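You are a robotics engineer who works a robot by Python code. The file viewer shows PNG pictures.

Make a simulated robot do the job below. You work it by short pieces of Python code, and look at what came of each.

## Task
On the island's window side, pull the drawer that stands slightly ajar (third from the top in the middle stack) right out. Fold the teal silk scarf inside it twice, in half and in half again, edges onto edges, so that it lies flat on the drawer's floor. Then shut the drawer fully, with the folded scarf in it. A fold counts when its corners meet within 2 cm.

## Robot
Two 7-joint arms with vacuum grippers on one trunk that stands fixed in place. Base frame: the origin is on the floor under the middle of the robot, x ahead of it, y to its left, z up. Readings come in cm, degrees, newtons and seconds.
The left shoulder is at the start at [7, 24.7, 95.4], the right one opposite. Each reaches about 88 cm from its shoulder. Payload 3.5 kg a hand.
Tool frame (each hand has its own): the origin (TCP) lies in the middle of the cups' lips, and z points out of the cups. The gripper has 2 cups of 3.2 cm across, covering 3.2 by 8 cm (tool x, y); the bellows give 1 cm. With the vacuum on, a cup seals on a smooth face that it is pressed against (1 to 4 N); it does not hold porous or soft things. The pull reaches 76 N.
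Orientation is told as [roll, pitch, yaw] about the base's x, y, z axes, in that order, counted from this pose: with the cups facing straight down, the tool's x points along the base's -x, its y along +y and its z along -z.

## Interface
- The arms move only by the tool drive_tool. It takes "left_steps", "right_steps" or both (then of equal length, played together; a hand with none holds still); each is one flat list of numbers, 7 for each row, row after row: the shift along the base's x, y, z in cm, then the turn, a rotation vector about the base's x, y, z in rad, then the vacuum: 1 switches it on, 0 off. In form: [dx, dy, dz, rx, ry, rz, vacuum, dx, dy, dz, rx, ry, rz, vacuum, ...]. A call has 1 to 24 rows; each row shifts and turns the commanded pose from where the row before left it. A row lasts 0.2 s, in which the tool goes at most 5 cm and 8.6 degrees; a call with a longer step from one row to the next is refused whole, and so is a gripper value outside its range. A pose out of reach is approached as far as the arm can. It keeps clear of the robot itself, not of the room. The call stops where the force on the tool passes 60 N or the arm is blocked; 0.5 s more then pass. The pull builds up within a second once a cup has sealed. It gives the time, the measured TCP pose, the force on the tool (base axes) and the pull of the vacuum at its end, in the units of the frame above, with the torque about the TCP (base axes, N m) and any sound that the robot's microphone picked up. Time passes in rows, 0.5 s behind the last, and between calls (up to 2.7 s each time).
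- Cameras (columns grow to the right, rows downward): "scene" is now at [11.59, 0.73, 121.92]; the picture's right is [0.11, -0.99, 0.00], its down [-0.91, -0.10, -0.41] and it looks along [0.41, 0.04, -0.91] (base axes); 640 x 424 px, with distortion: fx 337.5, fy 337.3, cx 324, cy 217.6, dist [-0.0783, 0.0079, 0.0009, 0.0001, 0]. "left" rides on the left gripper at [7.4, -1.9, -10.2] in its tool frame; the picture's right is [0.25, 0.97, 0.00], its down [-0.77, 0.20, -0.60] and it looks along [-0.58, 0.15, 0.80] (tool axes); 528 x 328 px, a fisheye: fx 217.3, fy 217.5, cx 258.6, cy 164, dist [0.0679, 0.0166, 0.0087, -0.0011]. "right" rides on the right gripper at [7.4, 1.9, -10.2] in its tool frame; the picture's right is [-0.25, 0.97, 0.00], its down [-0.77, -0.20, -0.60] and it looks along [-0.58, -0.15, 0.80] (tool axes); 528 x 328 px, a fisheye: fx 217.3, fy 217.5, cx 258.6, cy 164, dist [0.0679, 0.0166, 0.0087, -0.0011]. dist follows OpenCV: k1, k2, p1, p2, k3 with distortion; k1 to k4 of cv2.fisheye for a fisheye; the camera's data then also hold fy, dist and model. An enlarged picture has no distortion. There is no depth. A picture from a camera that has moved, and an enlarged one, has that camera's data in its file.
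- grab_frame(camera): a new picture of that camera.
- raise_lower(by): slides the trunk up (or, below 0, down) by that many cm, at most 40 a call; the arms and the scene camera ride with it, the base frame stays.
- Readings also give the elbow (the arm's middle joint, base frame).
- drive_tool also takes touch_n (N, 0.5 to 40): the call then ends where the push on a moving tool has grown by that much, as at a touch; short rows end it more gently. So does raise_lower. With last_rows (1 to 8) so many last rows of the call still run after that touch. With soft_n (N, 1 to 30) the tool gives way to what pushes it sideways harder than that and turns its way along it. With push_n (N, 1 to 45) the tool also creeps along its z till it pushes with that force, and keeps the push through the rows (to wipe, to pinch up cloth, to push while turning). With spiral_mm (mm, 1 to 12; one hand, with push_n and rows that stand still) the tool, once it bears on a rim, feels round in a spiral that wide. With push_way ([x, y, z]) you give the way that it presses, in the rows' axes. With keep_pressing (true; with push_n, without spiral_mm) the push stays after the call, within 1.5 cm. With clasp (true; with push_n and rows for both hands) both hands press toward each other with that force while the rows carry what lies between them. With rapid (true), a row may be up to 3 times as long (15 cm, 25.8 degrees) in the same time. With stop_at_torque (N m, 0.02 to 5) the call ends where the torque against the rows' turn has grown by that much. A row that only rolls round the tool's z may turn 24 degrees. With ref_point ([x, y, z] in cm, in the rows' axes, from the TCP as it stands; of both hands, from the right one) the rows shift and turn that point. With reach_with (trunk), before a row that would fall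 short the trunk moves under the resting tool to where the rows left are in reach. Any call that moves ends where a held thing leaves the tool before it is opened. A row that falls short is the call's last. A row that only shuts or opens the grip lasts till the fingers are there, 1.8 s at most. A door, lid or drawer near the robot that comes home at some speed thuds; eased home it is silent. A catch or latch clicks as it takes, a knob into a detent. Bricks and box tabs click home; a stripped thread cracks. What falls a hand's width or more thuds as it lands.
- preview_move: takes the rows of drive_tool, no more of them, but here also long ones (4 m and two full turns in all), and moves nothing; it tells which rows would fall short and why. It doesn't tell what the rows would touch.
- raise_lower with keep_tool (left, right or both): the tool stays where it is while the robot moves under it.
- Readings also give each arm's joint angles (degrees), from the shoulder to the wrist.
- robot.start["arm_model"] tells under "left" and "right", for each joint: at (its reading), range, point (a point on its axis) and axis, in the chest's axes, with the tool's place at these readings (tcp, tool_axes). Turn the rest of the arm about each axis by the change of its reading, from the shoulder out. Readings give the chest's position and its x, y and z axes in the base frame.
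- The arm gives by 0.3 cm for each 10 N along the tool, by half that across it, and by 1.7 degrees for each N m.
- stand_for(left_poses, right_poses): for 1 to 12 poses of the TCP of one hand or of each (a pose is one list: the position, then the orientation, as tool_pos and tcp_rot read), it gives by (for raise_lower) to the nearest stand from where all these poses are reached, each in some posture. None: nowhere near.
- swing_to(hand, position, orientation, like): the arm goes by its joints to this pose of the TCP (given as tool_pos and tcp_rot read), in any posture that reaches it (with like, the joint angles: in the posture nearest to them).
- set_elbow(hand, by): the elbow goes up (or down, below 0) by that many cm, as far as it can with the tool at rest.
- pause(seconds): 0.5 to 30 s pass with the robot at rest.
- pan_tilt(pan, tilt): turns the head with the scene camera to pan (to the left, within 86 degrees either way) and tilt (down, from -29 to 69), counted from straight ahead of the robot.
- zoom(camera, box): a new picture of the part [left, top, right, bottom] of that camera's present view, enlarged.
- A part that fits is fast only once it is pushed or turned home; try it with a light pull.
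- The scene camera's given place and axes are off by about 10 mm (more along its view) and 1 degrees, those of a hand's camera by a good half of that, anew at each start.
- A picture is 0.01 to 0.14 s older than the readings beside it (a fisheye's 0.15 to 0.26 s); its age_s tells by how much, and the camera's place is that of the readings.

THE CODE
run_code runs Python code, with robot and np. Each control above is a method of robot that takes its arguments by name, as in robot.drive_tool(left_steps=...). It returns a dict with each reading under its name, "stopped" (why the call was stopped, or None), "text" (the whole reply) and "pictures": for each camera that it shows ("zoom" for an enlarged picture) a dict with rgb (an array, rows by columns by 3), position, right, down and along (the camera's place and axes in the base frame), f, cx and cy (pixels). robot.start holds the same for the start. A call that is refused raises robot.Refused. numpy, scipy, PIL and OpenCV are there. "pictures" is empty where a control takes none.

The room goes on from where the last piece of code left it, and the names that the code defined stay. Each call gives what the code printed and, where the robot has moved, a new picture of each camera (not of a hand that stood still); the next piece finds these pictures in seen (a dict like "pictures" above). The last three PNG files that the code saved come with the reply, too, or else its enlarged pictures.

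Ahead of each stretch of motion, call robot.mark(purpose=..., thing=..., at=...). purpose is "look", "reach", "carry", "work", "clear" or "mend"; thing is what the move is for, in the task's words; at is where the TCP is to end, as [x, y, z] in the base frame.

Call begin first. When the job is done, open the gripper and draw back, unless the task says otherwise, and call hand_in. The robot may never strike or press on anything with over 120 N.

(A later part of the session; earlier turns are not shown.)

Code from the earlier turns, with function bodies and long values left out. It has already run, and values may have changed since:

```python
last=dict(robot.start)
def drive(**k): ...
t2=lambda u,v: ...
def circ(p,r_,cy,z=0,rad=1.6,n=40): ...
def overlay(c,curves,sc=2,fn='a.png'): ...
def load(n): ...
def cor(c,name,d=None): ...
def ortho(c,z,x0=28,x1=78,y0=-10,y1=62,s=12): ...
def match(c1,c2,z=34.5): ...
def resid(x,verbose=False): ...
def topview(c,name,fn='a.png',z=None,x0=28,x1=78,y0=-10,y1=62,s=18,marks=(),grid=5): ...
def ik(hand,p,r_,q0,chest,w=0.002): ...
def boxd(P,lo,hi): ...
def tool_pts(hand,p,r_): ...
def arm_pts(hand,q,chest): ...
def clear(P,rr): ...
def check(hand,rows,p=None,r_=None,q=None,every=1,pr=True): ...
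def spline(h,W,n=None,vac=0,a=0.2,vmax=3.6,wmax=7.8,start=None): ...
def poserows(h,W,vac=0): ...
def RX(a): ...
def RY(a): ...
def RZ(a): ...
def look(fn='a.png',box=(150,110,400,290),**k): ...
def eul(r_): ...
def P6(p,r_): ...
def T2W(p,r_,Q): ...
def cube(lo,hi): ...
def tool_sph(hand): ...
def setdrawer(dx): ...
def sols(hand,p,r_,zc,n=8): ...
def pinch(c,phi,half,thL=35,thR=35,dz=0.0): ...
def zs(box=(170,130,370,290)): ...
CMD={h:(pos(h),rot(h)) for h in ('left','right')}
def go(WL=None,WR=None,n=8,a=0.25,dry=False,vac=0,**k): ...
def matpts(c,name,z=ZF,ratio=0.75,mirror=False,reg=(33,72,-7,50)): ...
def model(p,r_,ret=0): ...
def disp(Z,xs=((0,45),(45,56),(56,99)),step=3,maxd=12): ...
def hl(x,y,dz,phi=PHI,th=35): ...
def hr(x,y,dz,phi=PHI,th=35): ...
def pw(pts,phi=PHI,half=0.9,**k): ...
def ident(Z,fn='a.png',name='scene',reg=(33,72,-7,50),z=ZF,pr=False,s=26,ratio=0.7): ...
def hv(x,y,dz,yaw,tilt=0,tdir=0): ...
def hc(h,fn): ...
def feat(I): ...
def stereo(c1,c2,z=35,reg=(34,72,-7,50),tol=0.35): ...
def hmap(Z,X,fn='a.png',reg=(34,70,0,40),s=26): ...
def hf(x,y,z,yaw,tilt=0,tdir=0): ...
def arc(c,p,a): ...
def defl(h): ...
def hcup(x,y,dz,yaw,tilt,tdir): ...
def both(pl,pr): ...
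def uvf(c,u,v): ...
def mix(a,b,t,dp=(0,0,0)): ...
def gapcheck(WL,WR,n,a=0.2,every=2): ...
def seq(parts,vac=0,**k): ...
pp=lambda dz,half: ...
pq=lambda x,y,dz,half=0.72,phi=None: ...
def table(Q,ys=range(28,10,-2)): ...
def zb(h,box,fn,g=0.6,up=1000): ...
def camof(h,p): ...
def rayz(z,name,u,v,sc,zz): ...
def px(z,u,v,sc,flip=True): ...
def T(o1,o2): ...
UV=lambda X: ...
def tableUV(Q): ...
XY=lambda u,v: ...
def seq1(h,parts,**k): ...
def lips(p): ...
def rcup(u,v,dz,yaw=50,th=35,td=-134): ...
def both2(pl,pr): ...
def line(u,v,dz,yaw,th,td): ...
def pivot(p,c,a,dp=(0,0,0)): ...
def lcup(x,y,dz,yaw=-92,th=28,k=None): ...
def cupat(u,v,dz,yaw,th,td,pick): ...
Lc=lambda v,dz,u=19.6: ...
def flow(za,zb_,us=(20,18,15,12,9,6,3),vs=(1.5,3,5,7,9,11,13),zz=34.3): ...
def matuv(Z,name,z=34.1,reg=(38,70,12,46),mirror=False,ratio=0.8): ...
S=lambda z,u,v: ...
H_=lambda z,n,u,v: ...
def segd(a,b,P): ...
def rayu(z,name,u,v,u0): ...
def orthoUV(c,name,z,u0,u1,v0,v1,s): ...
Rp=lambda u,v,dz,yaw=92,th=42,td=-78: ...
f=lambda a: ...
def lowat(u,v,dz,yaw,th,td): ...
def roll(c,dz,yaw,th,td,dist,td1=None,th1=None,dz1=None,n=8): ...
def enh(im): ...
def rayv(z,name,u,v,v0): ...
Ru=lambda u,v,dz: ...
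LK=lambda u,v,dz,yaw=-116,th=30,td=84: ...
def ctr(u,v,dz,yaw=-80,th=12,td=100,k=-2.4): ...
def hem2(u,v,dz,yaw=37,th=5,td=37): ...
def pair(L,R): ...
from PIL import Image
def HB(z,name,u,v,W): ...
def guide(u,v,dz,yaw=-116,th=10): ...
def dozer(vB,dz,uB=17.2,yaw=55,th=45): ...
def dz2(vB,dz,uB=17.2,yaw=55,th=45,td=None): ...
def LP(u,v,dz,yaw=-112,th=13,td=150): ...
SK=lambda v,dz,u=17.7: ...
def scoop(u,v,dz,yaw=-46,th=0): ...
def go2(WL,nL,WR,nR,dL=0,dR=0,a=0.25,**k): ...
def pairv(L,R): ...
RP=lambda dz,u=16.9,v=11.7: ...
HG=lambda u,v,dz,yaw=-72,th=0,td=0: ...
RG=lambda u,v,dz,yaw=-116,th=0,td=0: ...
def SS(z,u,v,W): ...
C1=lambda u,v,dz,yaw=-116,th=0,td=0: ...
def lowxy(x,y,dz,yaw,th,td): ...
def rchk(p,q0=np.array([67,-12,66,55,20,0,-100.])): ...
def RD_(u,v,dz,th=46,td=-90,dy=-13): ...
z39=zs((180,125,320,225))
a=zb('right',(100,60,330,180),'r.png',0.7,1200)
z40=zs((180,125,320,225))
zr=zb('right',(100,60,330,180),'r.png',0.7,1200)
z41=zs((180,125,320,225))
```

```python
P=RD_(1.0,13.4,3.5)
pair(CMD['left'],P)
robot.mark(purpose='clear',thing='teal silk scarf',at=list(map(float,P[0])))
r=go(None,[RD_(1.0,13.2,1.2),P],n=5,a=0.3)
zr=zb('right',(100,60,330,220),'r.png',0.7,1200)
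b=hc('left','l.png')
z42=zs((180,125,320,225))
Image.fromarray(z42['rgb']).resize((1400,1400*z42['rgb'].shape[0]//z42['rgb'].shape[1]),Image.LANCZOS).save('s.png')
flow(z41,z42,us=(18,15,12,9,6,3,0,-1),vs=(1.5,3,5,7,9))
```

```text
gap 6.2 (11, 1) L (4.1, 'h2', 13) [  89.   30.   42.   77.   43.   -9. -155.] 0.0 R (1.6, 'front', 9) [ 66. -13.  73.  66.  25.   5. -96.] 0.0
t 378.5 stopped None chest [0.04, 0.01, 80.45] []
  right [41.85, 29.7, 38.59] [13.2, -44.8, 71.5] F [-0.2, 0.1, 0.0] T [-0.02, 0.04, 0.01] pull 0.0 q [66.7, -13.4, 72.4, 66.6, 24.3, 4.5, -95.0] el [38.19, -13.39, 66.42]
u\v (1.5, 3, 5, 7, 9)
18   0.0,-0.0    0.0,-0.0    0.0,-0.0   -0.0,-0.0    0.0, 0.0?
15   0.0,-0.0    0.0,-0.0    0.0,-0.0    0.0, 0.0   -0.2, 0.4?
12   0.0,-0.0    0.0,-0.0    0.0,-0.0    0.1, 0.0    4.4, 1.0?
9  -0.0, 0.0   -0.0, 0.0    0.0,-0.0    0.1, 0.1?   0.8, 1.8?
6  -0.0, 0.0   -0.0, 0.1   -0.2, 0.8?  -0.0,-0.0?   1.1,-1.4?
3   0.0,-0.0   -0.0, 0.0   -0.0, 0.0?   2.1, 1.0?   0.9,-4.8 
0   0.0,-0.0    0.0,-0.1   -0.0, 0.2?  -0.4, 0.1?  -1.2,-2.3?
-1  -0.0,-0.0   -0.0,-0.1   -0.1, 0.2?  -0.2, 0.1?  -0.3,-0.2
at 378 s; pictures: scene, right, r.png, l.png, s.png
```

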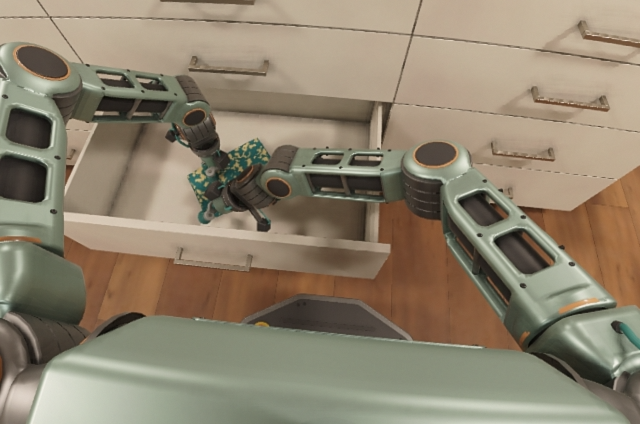

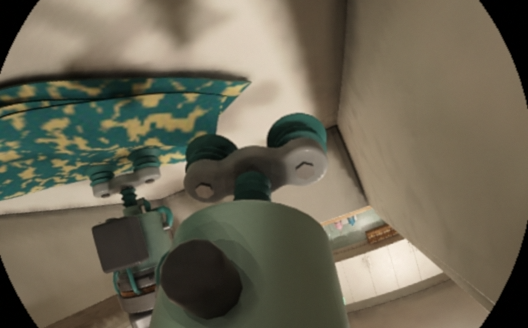

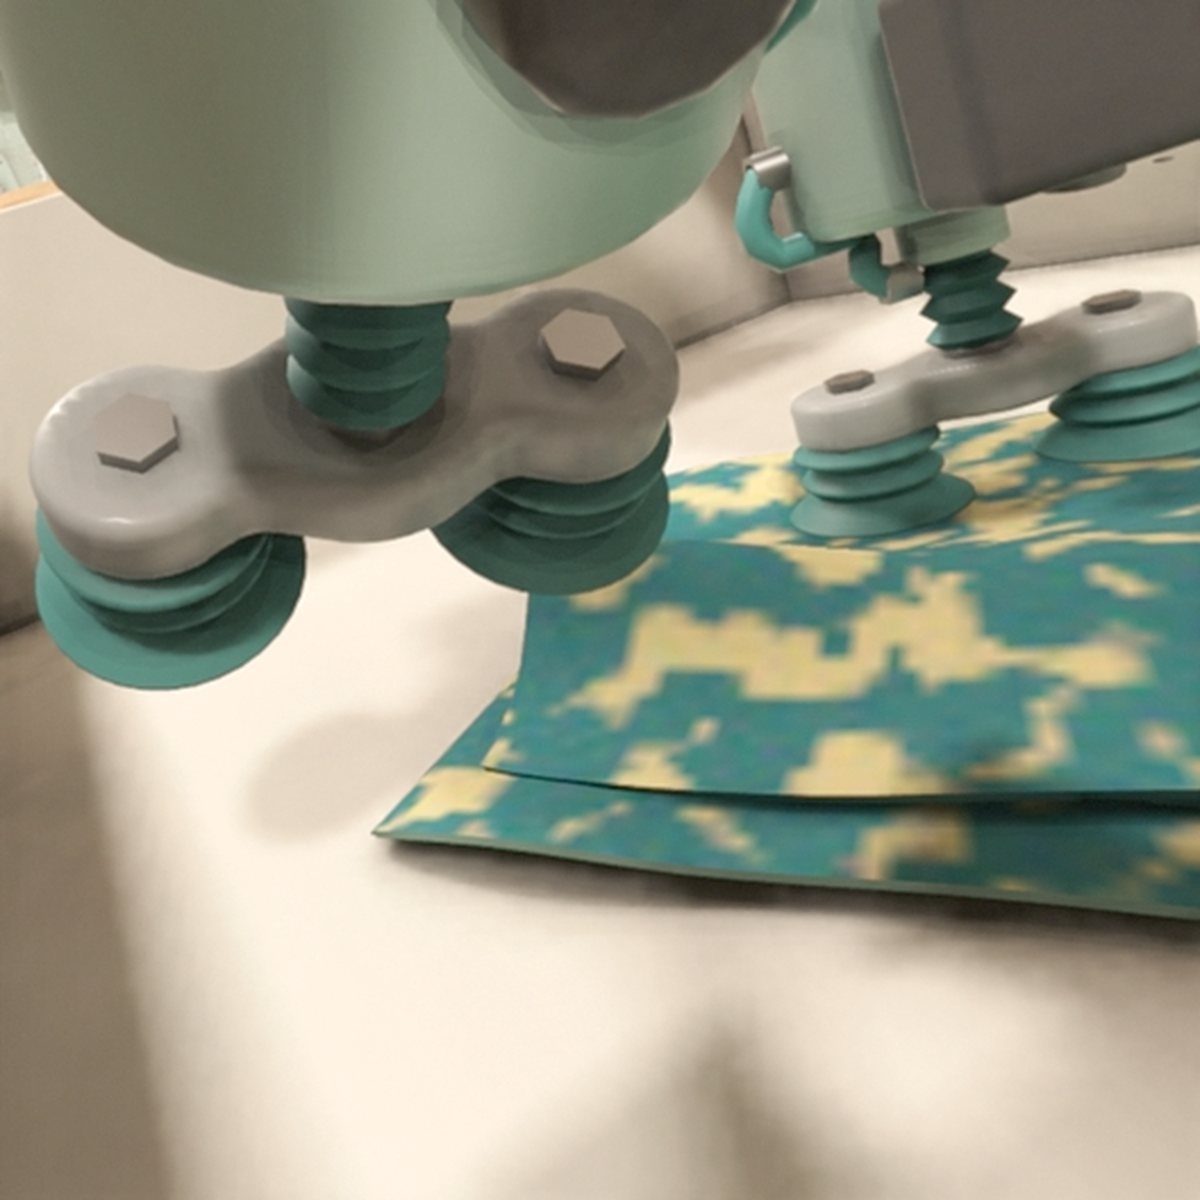

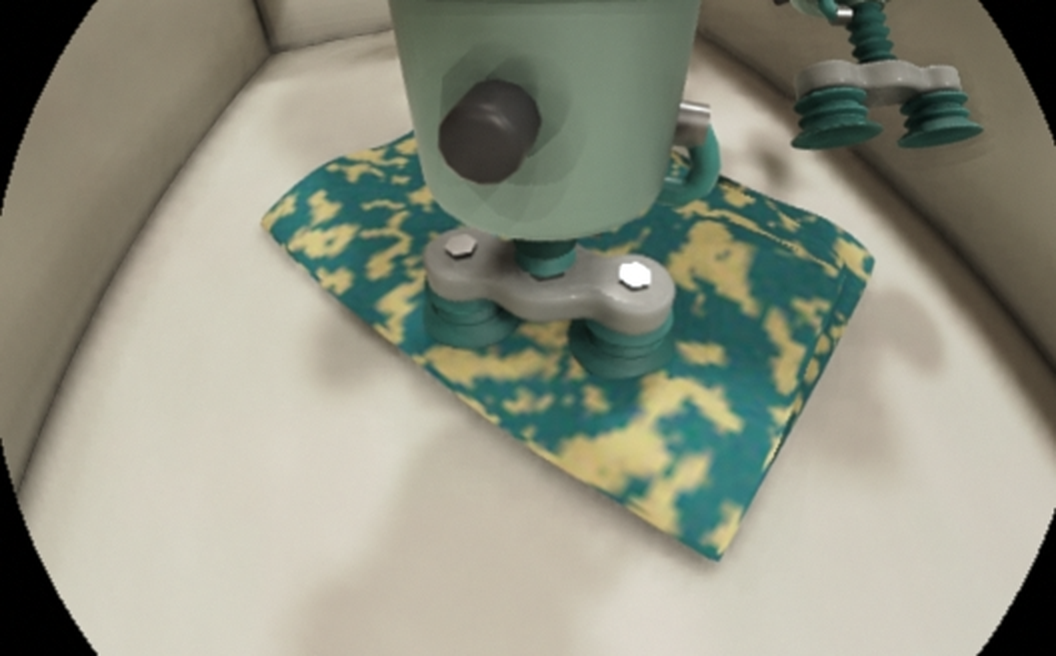

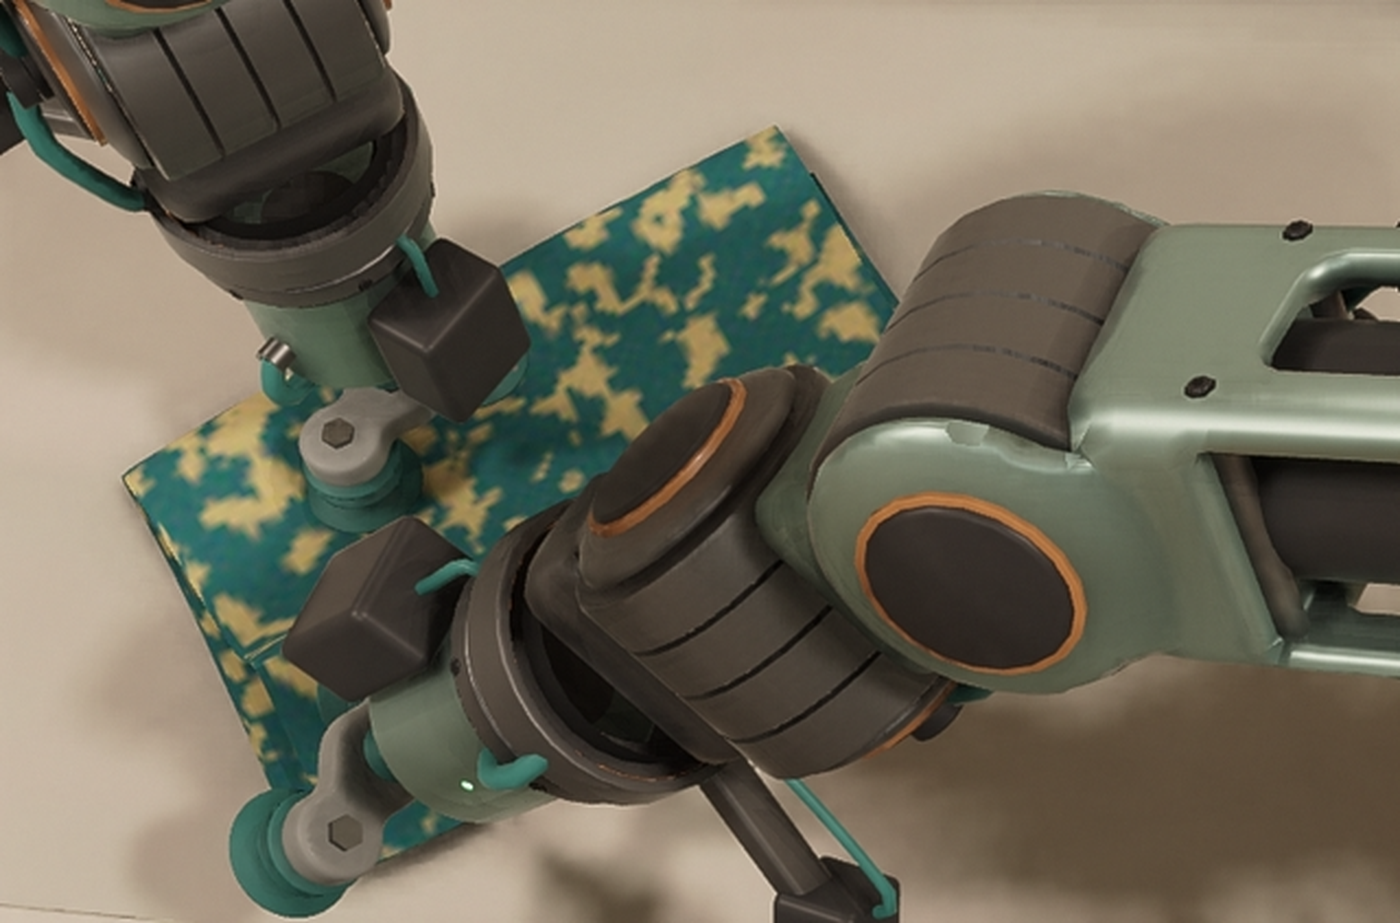

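```python
for nm,(u,v) in [('upK',(484,767)),('uphem',(800,797)),('uphem',(1190,792)),('lowK',(372,833)),('lowhem',(800,872)),('lowhem',(1190,910))]:
    print(nm,[UV(rayz(zr,'right',u,v,1200/zr['rgb'].shape[1],zz)) for zz in (33.5,33.8,34.1)])
fr=robot.grab_frame(camera='right')['pictures']['right']; fl=robot.grab_frame(camera='left')['pictures']['left']
zr3=robot.zoom(camera='right',box=[0,50,270,220])['pictures']['zoom']
Q=[]
for c1,c2 in ((cor(zr3,'right'),cor(z42,'scene')),(cor(fl,'left'),cor(z42,'scene')),(cor(zr3,'right'),cor(fl,'left'))):
    try:
        q=stereo(c1,c2,z=34.5); print(len(q)); 
        if len(q): Q.append(q); tableUV(q)
    except Exception as e: print(e)
zl=zb('left',(60,170,230,290),'l.png',0.7,1200)
zr4=zb('right',(0,50,270,220),'r.png',0.7,1200)
```

```text
upK [array([-2.4, 11.6,  0.2]), array([-2.2, 12. ,  0.5]), array([-1.9, 12.5,  0.8])]
uphem [array([ 2.3, 12.7,  0.2]), array([ 2.4, 13.1,  0.5]), array([ 2.5, 13.6,  0.8])]
uphem [array([ 6.2, 12.8,  0.2]), array([ 6.1, 13.3,  0.5]), array([ 6. , 13.7,  0.8])]
lowK [array([-3.8, 13.2,  0.2]), array([-3.5, 13.6,  0.5]), array([-3.2, 14. ,  0.8])]
lowhem [array([ 2.3, 14.1,  0.2]), array([ 2.4, 14.5,  0.5]), array([ 2.5, 14.9,  0.8])]
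lowhem [array([ 5.7, 14.6,  0.2]), array([ 5.6, 15. ,  0.5]), array([ 5.6, 15.4,  0.8])]
83
u\v     1     3     5     7     9    11    13    15
 23     .     .     .     .     .     .     .     .
 21     .     .     .     .     .     .     .     .
 19     .     .     .     .     .     .     .     .
 17     .   1.1   1.2   1.1     .     .     .     .
 15     .   1.0   1.0     .     .     .     .     .
 13     .   0.8   0.9     .     .     .     .     .
 11     .   0.7   0.7     .     .     .     .     .
  9     .     .   0.7     .     .     .     .     .
  7     .     .     .     .     .     .     .     .
  5     .     .     .     .     .     .     .     .
  3     .     .     .     .     .     .     .     .
  1     .     .     .     .     .     .     .     .
351
u\v     1     3     5     7     9    11    13    15
 23     .     .     .     .     .     .     .     .
 21     .     .     .     .     .     .     .     .
 19   0.8   1.2   1.3     .     .     .     .     .
 17   0.7   1.0   0.9     .     .     .     .     .
 15   0.6   0.8   0.7     .     .     .     .     .
 13   0.5   0.5     .     .     .     .     .     .
 11   0.5   0.5     .     .     .     .     .     .
  9     .     .     .     .     .     .     .     .
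  7     .     .     .     .     .     .     .     .
  5     .     .     .     .     .     .     .     .
  3     .     .     .     .     .     .     .     .
  1   1.2   1.2     .     .     .     .     .     .
33
u\v     1     3     5     7     9    11    13    15
 23     .     .     .     .     .     .     .     .
 21     .     .     .     .     .     .     .     .
 19     .     .     .     .     .     .     .     .
 17     .     .   1.1     .     .     .     .     .
 15     .   0.8   0.9     .     .     .     .     .
 13     .   0.7     .     .     .     .     .     .
 11     .     .     .     .     .     .     .     .
  9     .     .     .     .     .     .     .     .
  7     .     .     .     .     .     .     .     .
  5     .     .     .     .     .     .     .     .
  3     .     .     .     .     .     .     .     .
  1     .     .     .     .     .     .   0.7     .
at 378 s; pictures: l.png, r.png
```

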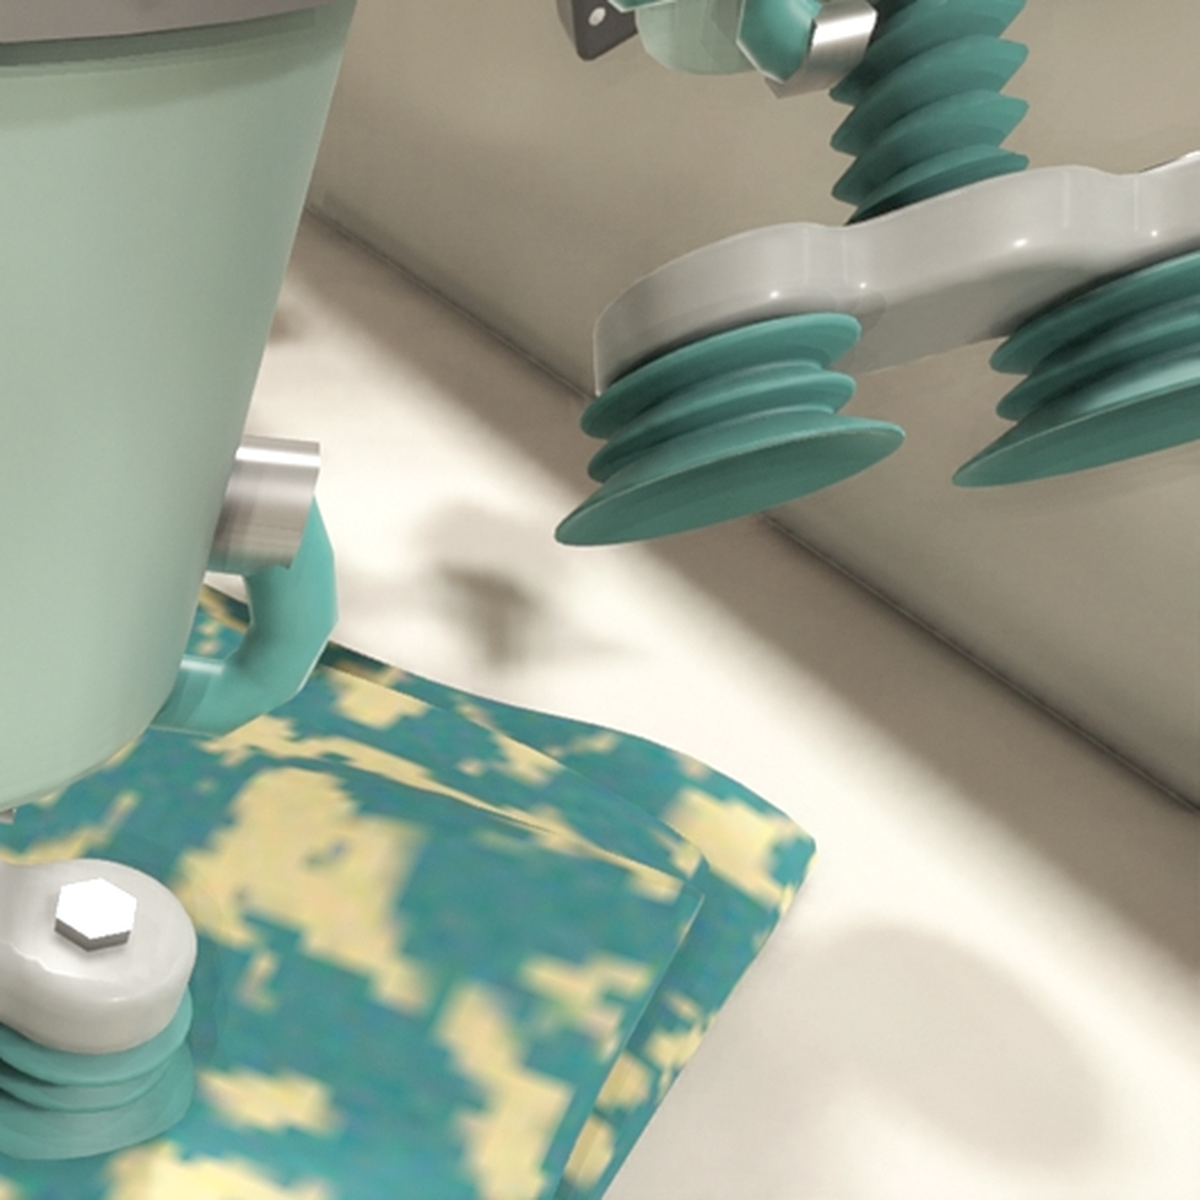

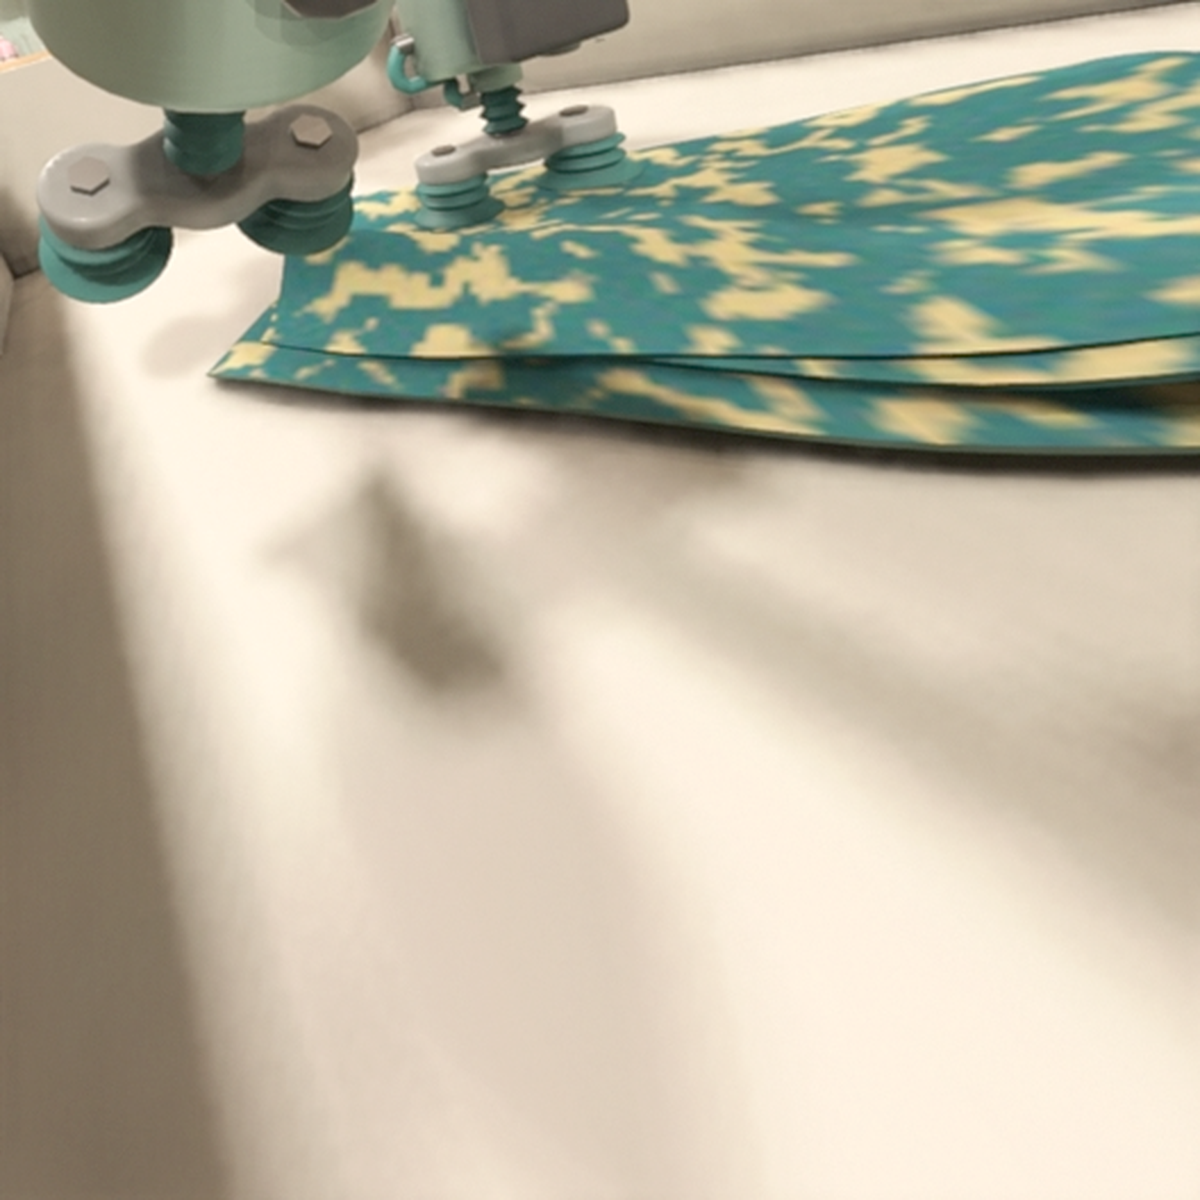

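```python
for nm,l,rr in [('upK',(708,862),(484,767)),('lowK',(815,845),(372,833))]:
    X,e=T(HB(zl,'left',*l,1200),HB(zr,'right',*rr,1200)); print(nm,UV(X),round(e,2))
X,e=T(HB(zl,'left',703,895,1200),SS(z42,245,657,1400)); print('ridge',UV(X),round(e,2))
X,e=T(HB(zl,'left',322,850,1200),SS(z41,395,590,1400)); print('patch',UV(X),round(e,2))
zs2=robot.zoom(camera='scene',box=[185,165,235,215])['pictures']['zoom']
Image.fromarray(zs2['rgb']).resize((1200,1200*zs2['rgb'].shape[0]//zs2['rgb'].shape[1]),Image.LANCZOS).save('s.png')
zl2=zb('left',(70,100,170,220),'l.png',0.7,1200)
```

```text
upK [-2.  12.2  0.6] 0.06
lowK [-3.3 13.7  0.5] 0.12
ridge [-1.5  8.2  2.8] 0.21
patch [2.5 8.  1.6] 0.02
at 378 s; pictures: s.png, l.png
```

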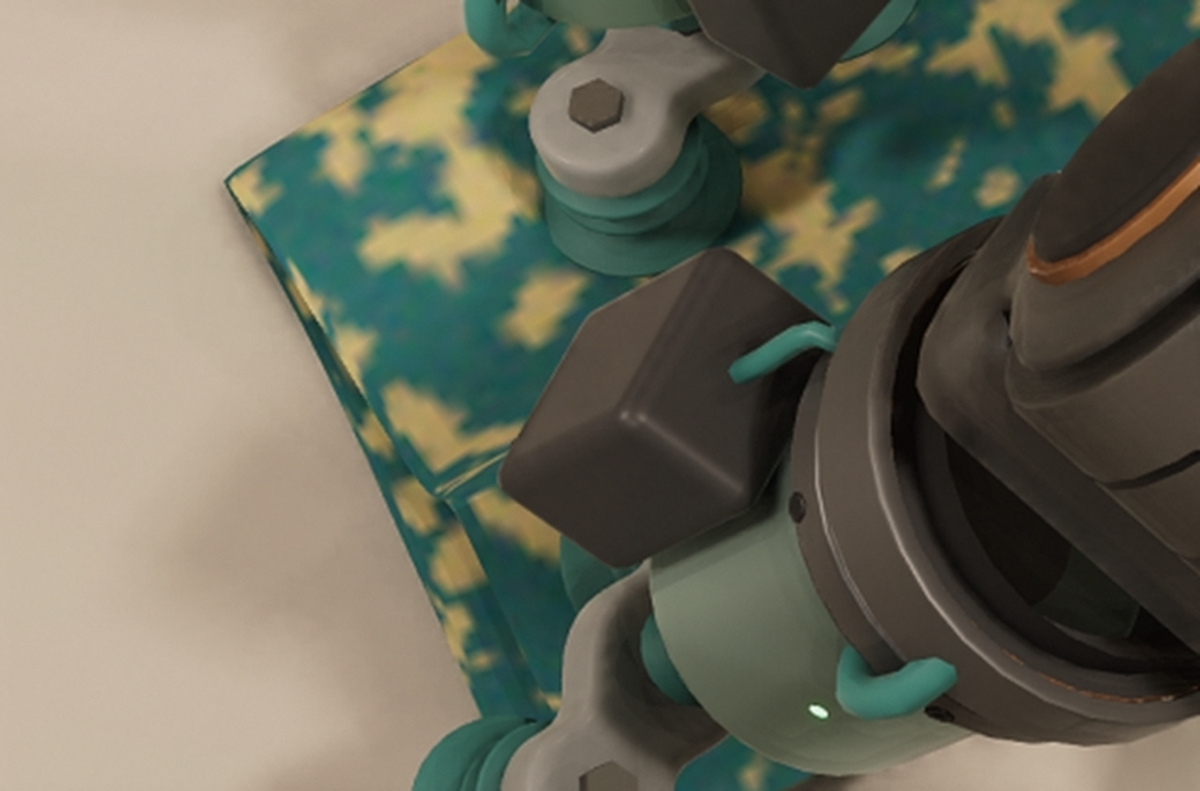

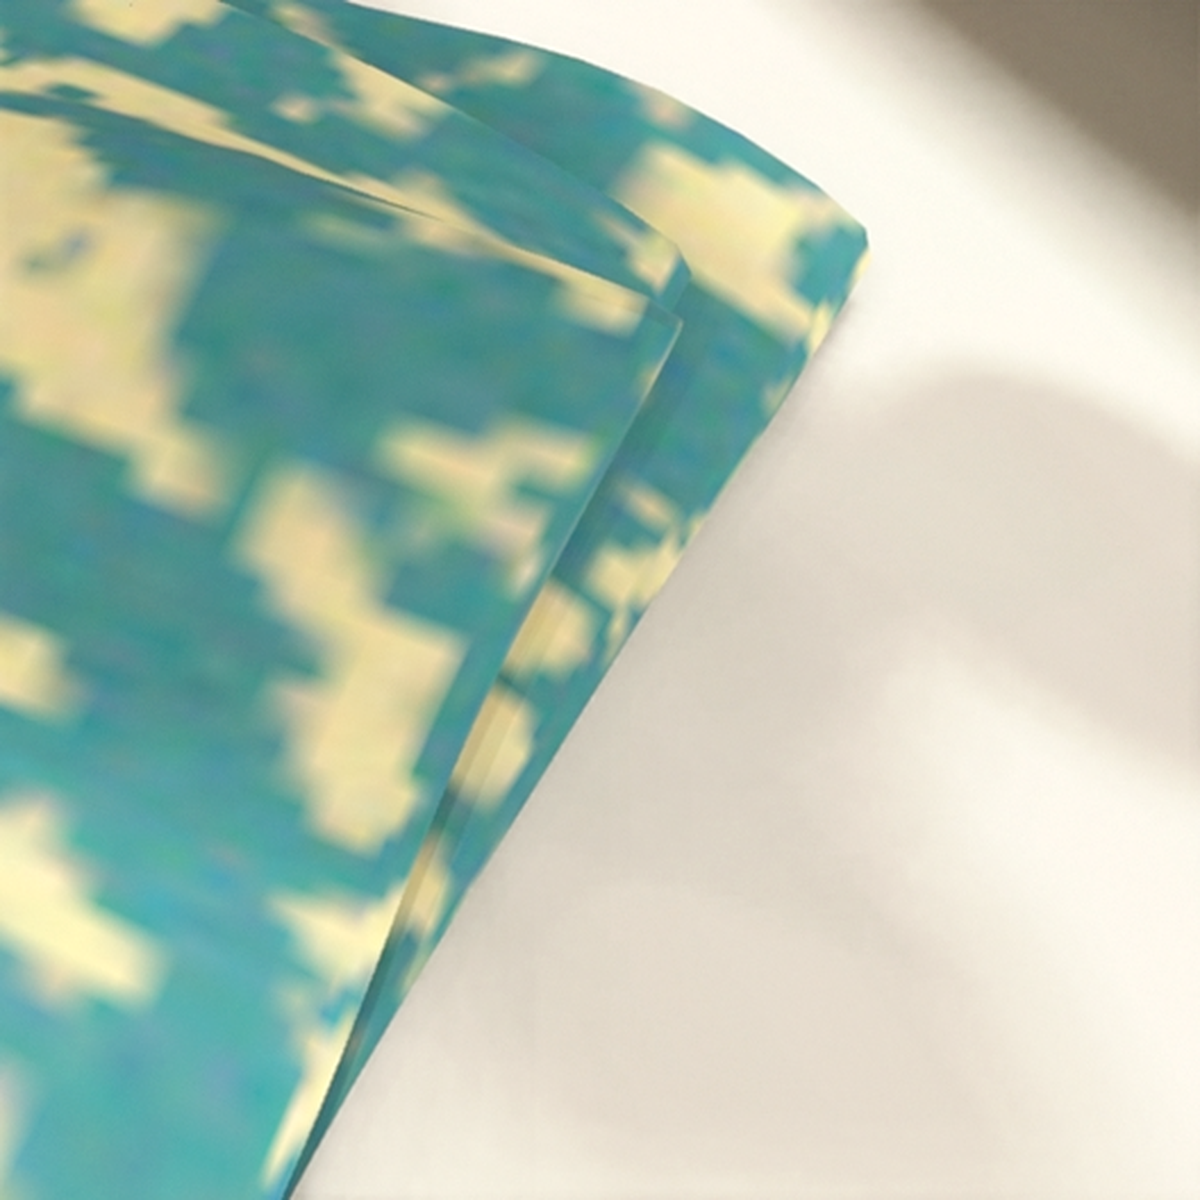

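```python
for th,td,dy in [(46,-90,-13),(50,-90,-13),(50,-85,-10),(50,-82,-13),(54,-85,-10),(54,-90,-8),(50,-90,-5)]:
    print(th,td,dy)
    for (u,v) in [(-0.7,10.3),(-1.4,12.7)]:
        pair(CMD['left'],RD_(u,v,-0.5,th,td,dy))
```

```text
46 -90 -13
gap 5.1 (11, 12) L (4.1, 'h2', 13) [  89.   30.   42.   77.   43.   -9. -155.] 0.0 R (2.6, 'front', 9) [  61.  -23.   71.   46.   23.   -4. -101.] 0.0
gap 7.4 (11, 12) L (4.1, 'h2', 13) [  89.   30.   42.   77.   43.   -9. -155.] 0.0 R (0.5, 'front', 9) [ 62. -19.  69.  56.  22.   2. -98.] 0.0
50 -90 -13
gap 5.3 (11, 12) L (4.1, 'h2', 13) [  89.   30.   42.   77.   43.   -9. -155.] 0.0 R (1.9, 'front', 9) [  60.  -21.   69.   48.   18.   -5. -100.] 0.0
gap 7.6 (11, 12) L (4.1, 'h2', 13) [  89.   30.   42.   77.   43.   -9. -155.] 0.0 R (0.5, 'front', 9) [  60.  -17.   69.   57.   17.    1. -100.] 0.0
50 -85 -10
gap 4.9 (11, 12) L (4.1, 'h2', 13) [  89.   30.   42.   77.   43.   -9. -155.] 0.0 R (2.5, 'front', 9) [  61.  -22.   67.   45.   18.  -12. -105.] 0.0
gap 7.2 (11, 12) L (4.1, 'h2', 13) [  89.   30.   42.   77.   43.   -9. -155.] 0.0 R (1.9, 'front', 9) [  62.  -18.   67.   55.   18.   -5. -104.] 0.0
50 -82 -13
gap 4.7 (11, 12) L (4.1, 'h2', 13) [  89.   30.   42.   77.   43.   -9. -155.] 0.0 R (2.8, 'front', 9) [  62.  -23.   66.   42.   19.  -15. -104.] 0.0
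gap 7.0 (11, 12) L (4.1, 'h2', 13) [  89.   30.   42.   77.   43.   -9. -155.] 0.0 R (2.2, 'front', 9) [  62.  -18.   68.   53.   19.   -9. -104.] 0.0
54 -85 -10
gap 5.0 (11, 12) L (4.1, 'h2', 13) [  89.   30.   42.   77.   43.   -9. -155.] 0.0 R (1.7, 'front', 9) [  60.  -20.   67.   46.   14.  -13. -106.] 0.0
gap 7.4 (11, 12) L (4.1, 'h2', 13) [  89.   30.   42.   77.   43.   -9. -155.] 0.0 R (1.1, 'front', 9) [  60.  -16.   68.   55.   14.   -7. -106.] 0.0
54 -90 -8
gap 5.3 (1, 1) L (4.1, 'h2', 13) [  89.   30.   42.   77.   43.   -9. -155.] 0.0 R (1.1, 'front', 9) [  59.  -19.   68.   49.   13.   -6. -106.] 0.0
gap 7.7 (11, 12) L (4.1, 'h2', 13) [  89.   30.   42.   77.   43.   -9. -155.] 0.0 R (0.4, 'front', 9) [  59.  -15.   68.   58.   12.   -1. -105.] 0.0
50 -90 -5
gap 5.2 (11, 12) L (4.1, 'h2', 13) [  89.   30.   42.   77.   43.   -9. -155.] 0.0 R (1.9, 'front', 9) [  61.  -21.   66.   48.   16.   -6. -106.] 0.0
gap 7.6 (11, 12) L (4.1, 'h2', 13) [  89.   30.   42.   77.   43.   -9. -155.] 0.0 R (1.0, 'front', 10) [  61.  -17.   66.   57.   15.    0. -105.] 0.0
at 378 s; pictures: none, as the robot has not moved
```

```python
RK=lambda u,v,dz: RD_(u,v,dz,51,-85,-11)
W=[RK(0.1,11.2,3.0),RK(-0.5,10.4,1.5),RK(-0.5,10.3,-0.5)]
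rows=spline('right',W,n=8,a=0.25,vac=0,start=CMD['right'])
rows2=spline('right',[RK(-1.3,12.6,-0.55)],n=3,a=0.3,vac=0,start=W[-1])
check('right',list(rows)+list(rows2),p=CMD['right'][0],r_=CMD['right'][1],every=1)
print(robot.preview_move(right_steps=list(rows)+list(rows2))['text'])
print([UV(l) for l in lips(W[-1])])
```

```text
1 [42.06 29.86 38.44] err0.0 tool (1.9, 'front', 9) arm (3.3, 'front', 17) [ 67. -14.  72.  65.  24.   3. -96.]
2 [42.33 30.27 38.39] err0.0 tool (2.7, 'front', 9) arm (4.1, 'front', 17) [ 66. -14.  72.  63.  22.  -1. -99.]
3 [42.62 30.87 38.24] err0.0 tool (3.5, 'front', 9) arm (4.8, 'front', 16) [  66.  -15.   71.   60.   20.   -4. -101.]
4 [42.82 31.5  38.  ] err0.0 tool (3.9, 'front', 9) arm (5.0, 'front', 10) [  65.  -17.   70.   57.   20.   -7. -102.]
5 [42.95 32.32 37.02] err0.0 tool (4.0, 'front', 9) arm (4.3, 'front', 9) [  64.  -19.   70.   52.   19.   -9. -103.]
6 [43.02 32.52 35.8 ] err0.0 tool (4.1, 'front', 9) arm (3.4, 'front', 9) [  62.  -20.   69.   48.   19.  -10. -104.]
7 [43.05 32.55 34.84] err0.0 tool (4.1, 'front', 9) arm (2.6, 'front', 9) [  61.  -21.   68.   46.   18.  -12. -105.]
8 [43.05 32.55 34.5 ] err0.0 tool (4.1, 'front', 9) arm (2.4, 'front', 9) [  61.  -22.   68.   45.   18.  -12. -105.]
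9 [42.47 32.28 34.49] err0.0 tool (3.6, 'front', 9) arm (2.2, 'front', 9) [  61.  -21.   68.   47.   18.  -10. -105.]
10 [41.42 31.8  34.46] err0.0 tool (2.5, 'front', 9) arm (1.9, 'front', 9) [  61.  -19.   68.   52.   17.   -8. -105.]
11 [40.84 31.53 34.45] err0.0 tool (1.9, 'front', 9) arm (1.8, 'front', 9) [  61.  -18.   68.   54.   17.   -6. -104.]
every row is in reach
[array([-3.9, 13.6,  0.3]), array([-0.5, 10.3, -0.4])]
at 378 s; pictures: scene
```

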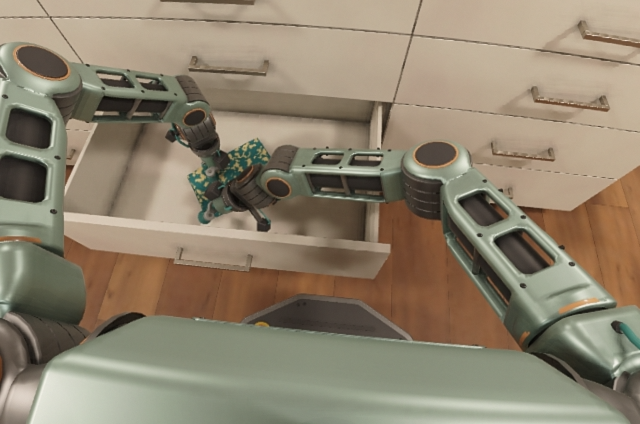

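```python
ok=None
for th,td,dy in [(51,-85,-17),(52,-85,-16),(53,-86,-16),(52,-86,-14)]:
    RK=lambda u,v,dz,th=th,td=td,dy=dy: RD_(u,v,dz,th,td,dy)
    W=[RK(0.1,11.2,3.0),RK(-0.5,10.4,1.5),RK(-0.5,10.3,-0.5)]
    rows=spline('right',W,n=8,a=0.25,vac=0,start=CMD['right'])
    rows2=spline('right',[RK(-1.3,12.6,-0.55)],n=3,a=0.3,vac=0,start=W[-1])
    t=robot.preview_move(right_steps=list(rows)+list(rows2))['text']
    print(th,td,dy,t,[UV(l) for l in lips(W[-1])]); pair(CMD['left'],W[-1]); pair(CMD['left'],RK(-1.3,12.6,-0.55))
```

```text
51 -85 -17 right hand would fall short: row 7 (row 7: the arm would meet the robot's body; short by 0.3 cm and 0.0 degrees; another posture of the arm reaches the last pose; with reach_with the robot looks for a place from which the rows are in reach) [array([-4.1, 13.3,  0.7]), array([-0.5, 10.3, -0.4])]
gap 4.9 (11, 12) L (4.1, 'h2', 13) [  89.   30.   42.   77.   43.   -9. -155.] 0.0 R (2.4, 'front', 9) [  60.  -21.   69.   45.   19.  -11. -100.] 0.0
gap 7.2 (11, 12) L (4.1, 'h2', 13) [  89.   30.   42.   77.   43.   -9. -155.] 0.0 R (1.2, 'front', 9) [  60.  -17.   70.   54.   19.   -6. -100.] 0.0
52 -85 -16 every row is in reach [array([-4. , 13.4,  0.6]), array([-0.5, 10.3, -0.4])]
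gap 4.9 (11, 12) L (4.1, 'h2', 13) [  89.   30.   42.   77.   43.   -9. -155.] 0.0 R (2.3, 'front', 9) [  60.  -21.   69.   45.   18.  -12. -102.] 0.0
gap 7.2 (11, 12) L (4.1, 'h2', 13) [  89.   30.   42.   77.   43.   -9. -155.] 0.0 R (1.3, 'front', 9) [  60.  -17.   70.   54.   17.   -6. -101.] 0.0
53 -86 -16 every row is in reach [array([-4.1, 13.3,  0.7]), array([-0.5, 10.3, -0.4])]
gap 5.0 (11, 12) L (4.1, 'h2', 13) [  89.   30.   42.   77.   43.   -9. -155.] 0.0 R (1.9, 'front', 9) [  60.  -20.   70.   46.   17.  -11. -102.] 0.0
gap 7.3 (11, 12) L (4.1, 'h2', 13) [  89.   30.   42.   77.   43.   -9. -155.] 0.0 R (1.1, 'front', 9) [  59.  -16.   70.   55.   16.   -5. -101.] 0.0
52 -86 -14 every row is in reach [array([-4. , 13.4,  0.5]), array([-0.5, 10.3, -0.4])]
gap 5.0 (11, 12) L (4.1, 'h2', 13) [  89.   30.   42.   77.   43.   -9. -155.] 0.0 R (2.1, 'front', 9) [  60.  -21.   69.   46.   17.  -11. -102.] 0.0
gap 7.3 (11, 12) L (4.1, 'h2', 13) [  89.   30.   42.   77.   43.   -9. -155.] 0.0 R (1.3, 'front', 9) [  60.  -17.   69.   55.   17.   -5. -102.] 0.0
at 378 s; pictures: scene
```

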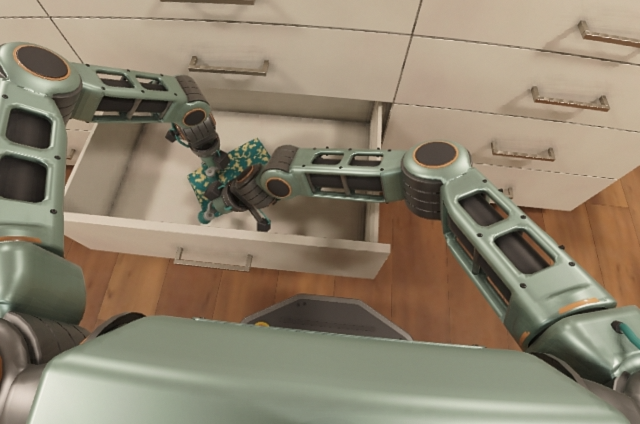

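```python
RK=lambda u,v,dz: RD_(u,v,dz,52,-85,-16)
W=[RK(0.1,11.2,3.0),RK(-0.5,10.4,1.5),RK(-0.5,10.3,-0.5)]
robot.mark(purpose='mend',thing='teal silk scarf',at=list(map(float,W[-1][0])))
r=go(None,W,n=8,a=0.25); print(r['text'] if 'reach' in r['text'] else '')
zr=zb('right',(130,80,330,190),'r.png',0.7,1200)
zl2=zb('left',(50,100,190,240),'l.png',0.7,1000)
```

```text
t 380.3 stopped None chest [0.01, -0.0, 80.41] []
  right [42.86, 32.6, 34.96] [19.2, -49.7, 69.9] F [-0.6, 0.4, 3.8] T [-0.05, -0.1, -0.02] pull 0.0 q [59.7, -20.5, 70.4, 45.9, 18.3, -10.9, -102.5] el [34.53, -9.62, 63.16]
at 381 s; pictures: scene, right, r.png, l.png
```

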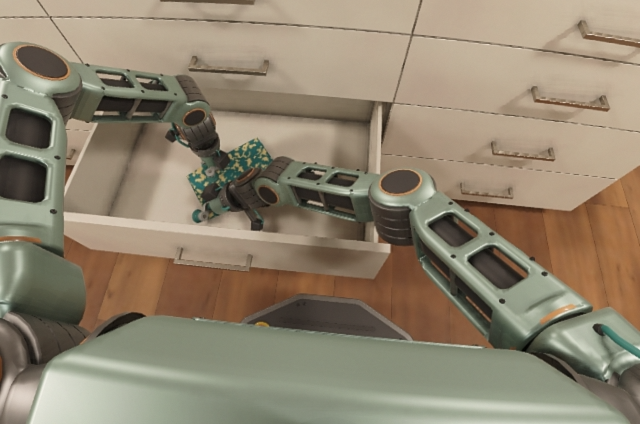

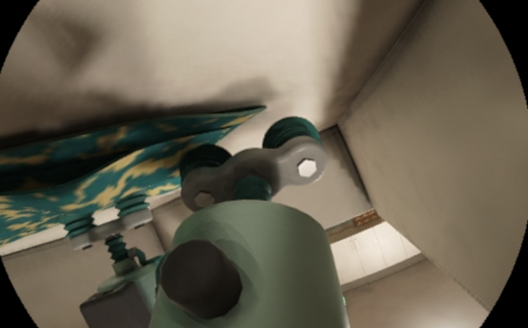

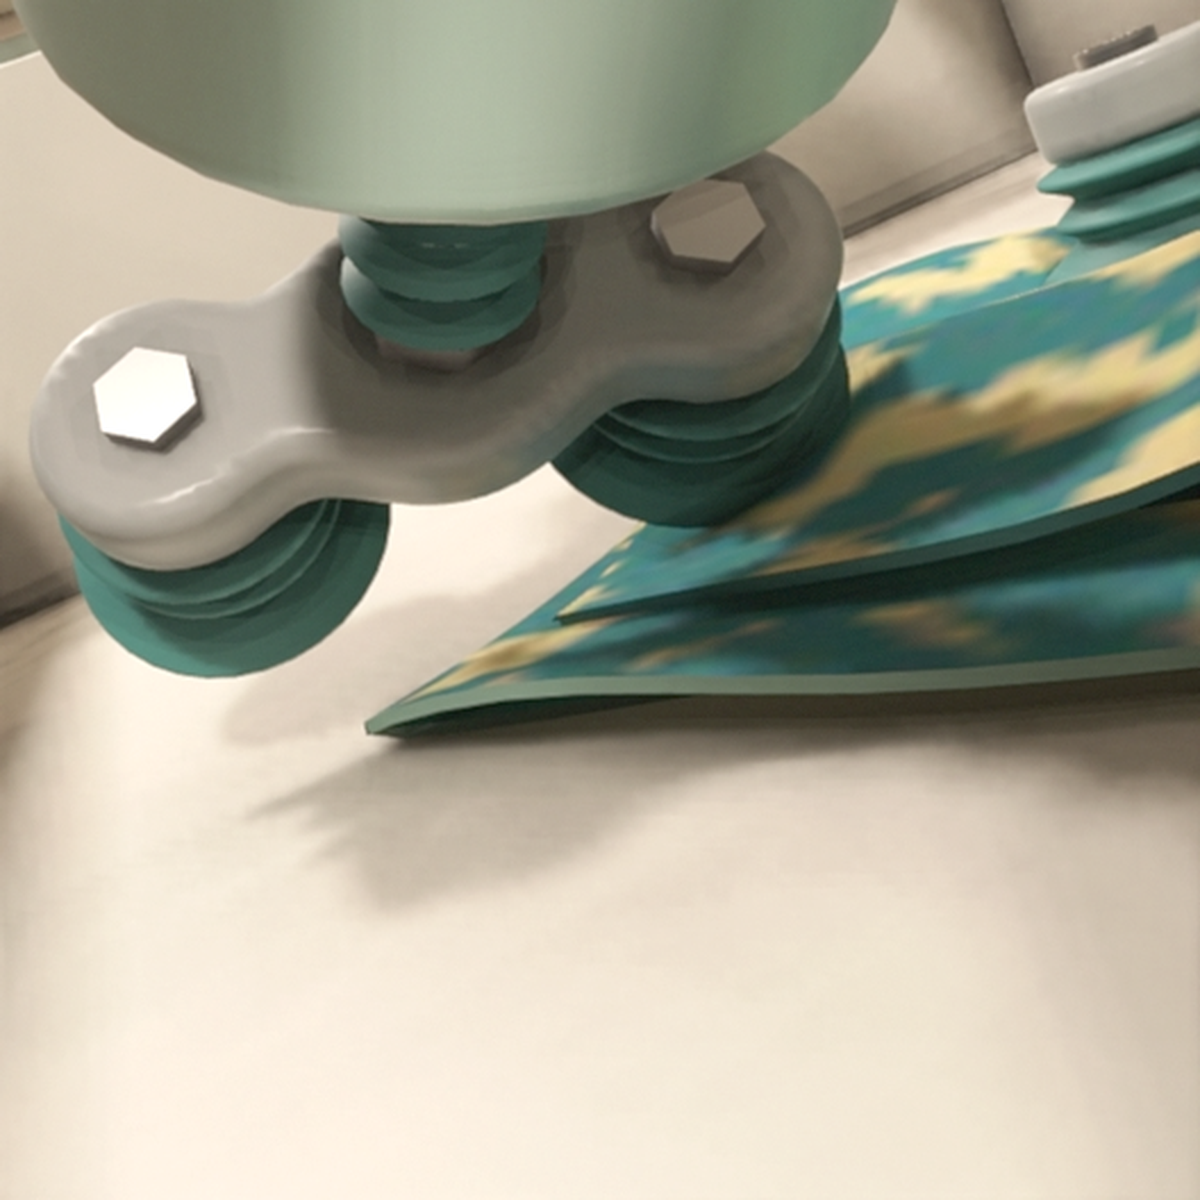

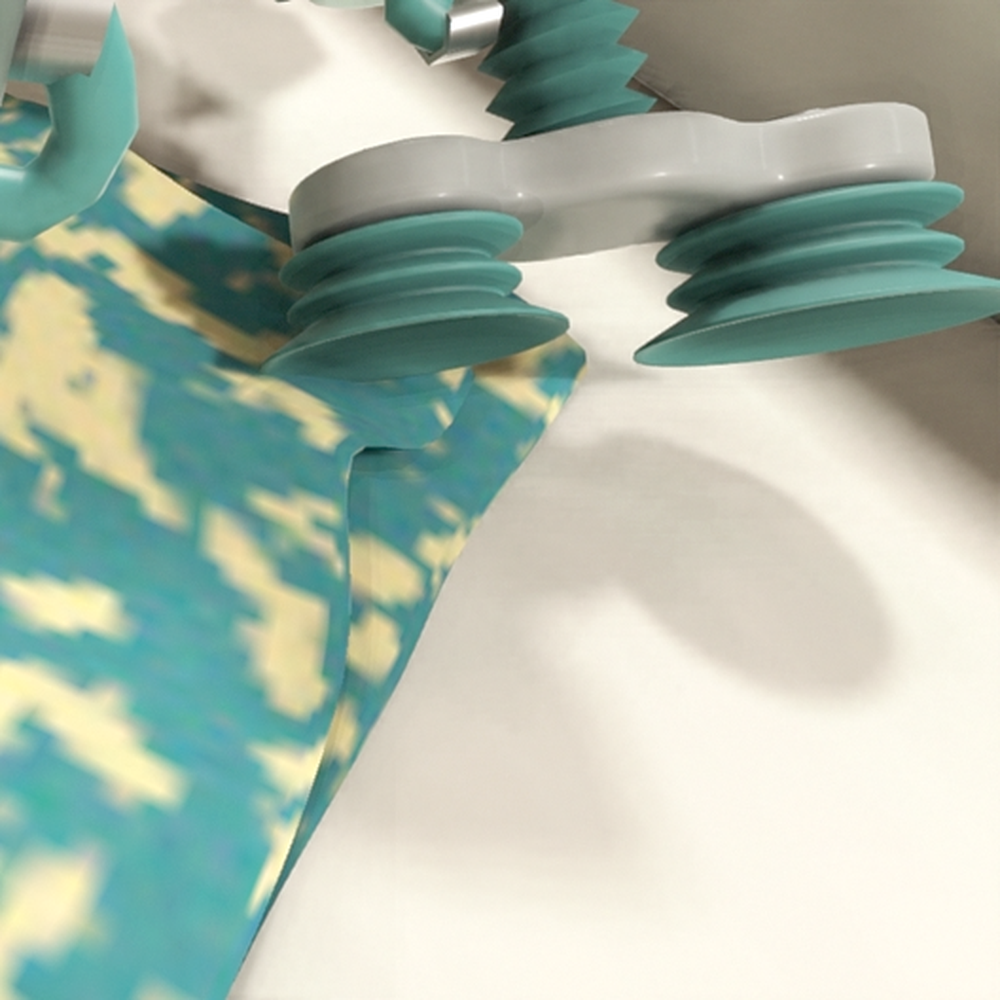

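```python
P=RK(-1.4,12.2,-0.58)
robot.mark(purpose='mend',thing='teal silk scarf',at=list(map(float,P[0])))
r=go(None,[P],n=3,a=0.3); print(r['text'] if 'reach' in r['text'] else '')
zr=zb('right',(130,80,330,190),'r.png',0.7,1200)
zl2=zb('left',(50,100,190,240),'l.png',0.7,1000)
z43=zs((180,125,320,225))
Image.fromarray(z43['rgb']).resize((1400,1400*z43['rgb'].shape[0]//z43['rgb'].shape[1]),Image.LANCZOS).save('s.png')
```

```text
t 381.5 stopped None chest [0.03, -0.01, 80.41] []
  right [41.28, 31.95, 34.78] [18.9, -49.6, 70.2] F [3.1, 0.8, 4.2] T [-0.07, -0.08, 0.04] pull 0.0 q [59.7, -17.6, 70.2, 53.0, 17.4, -6.3, -101.9] el [35.25, -11.33, 62.75]
at 381 s; pictures: scene, right, r.png, l.png, s.png
```

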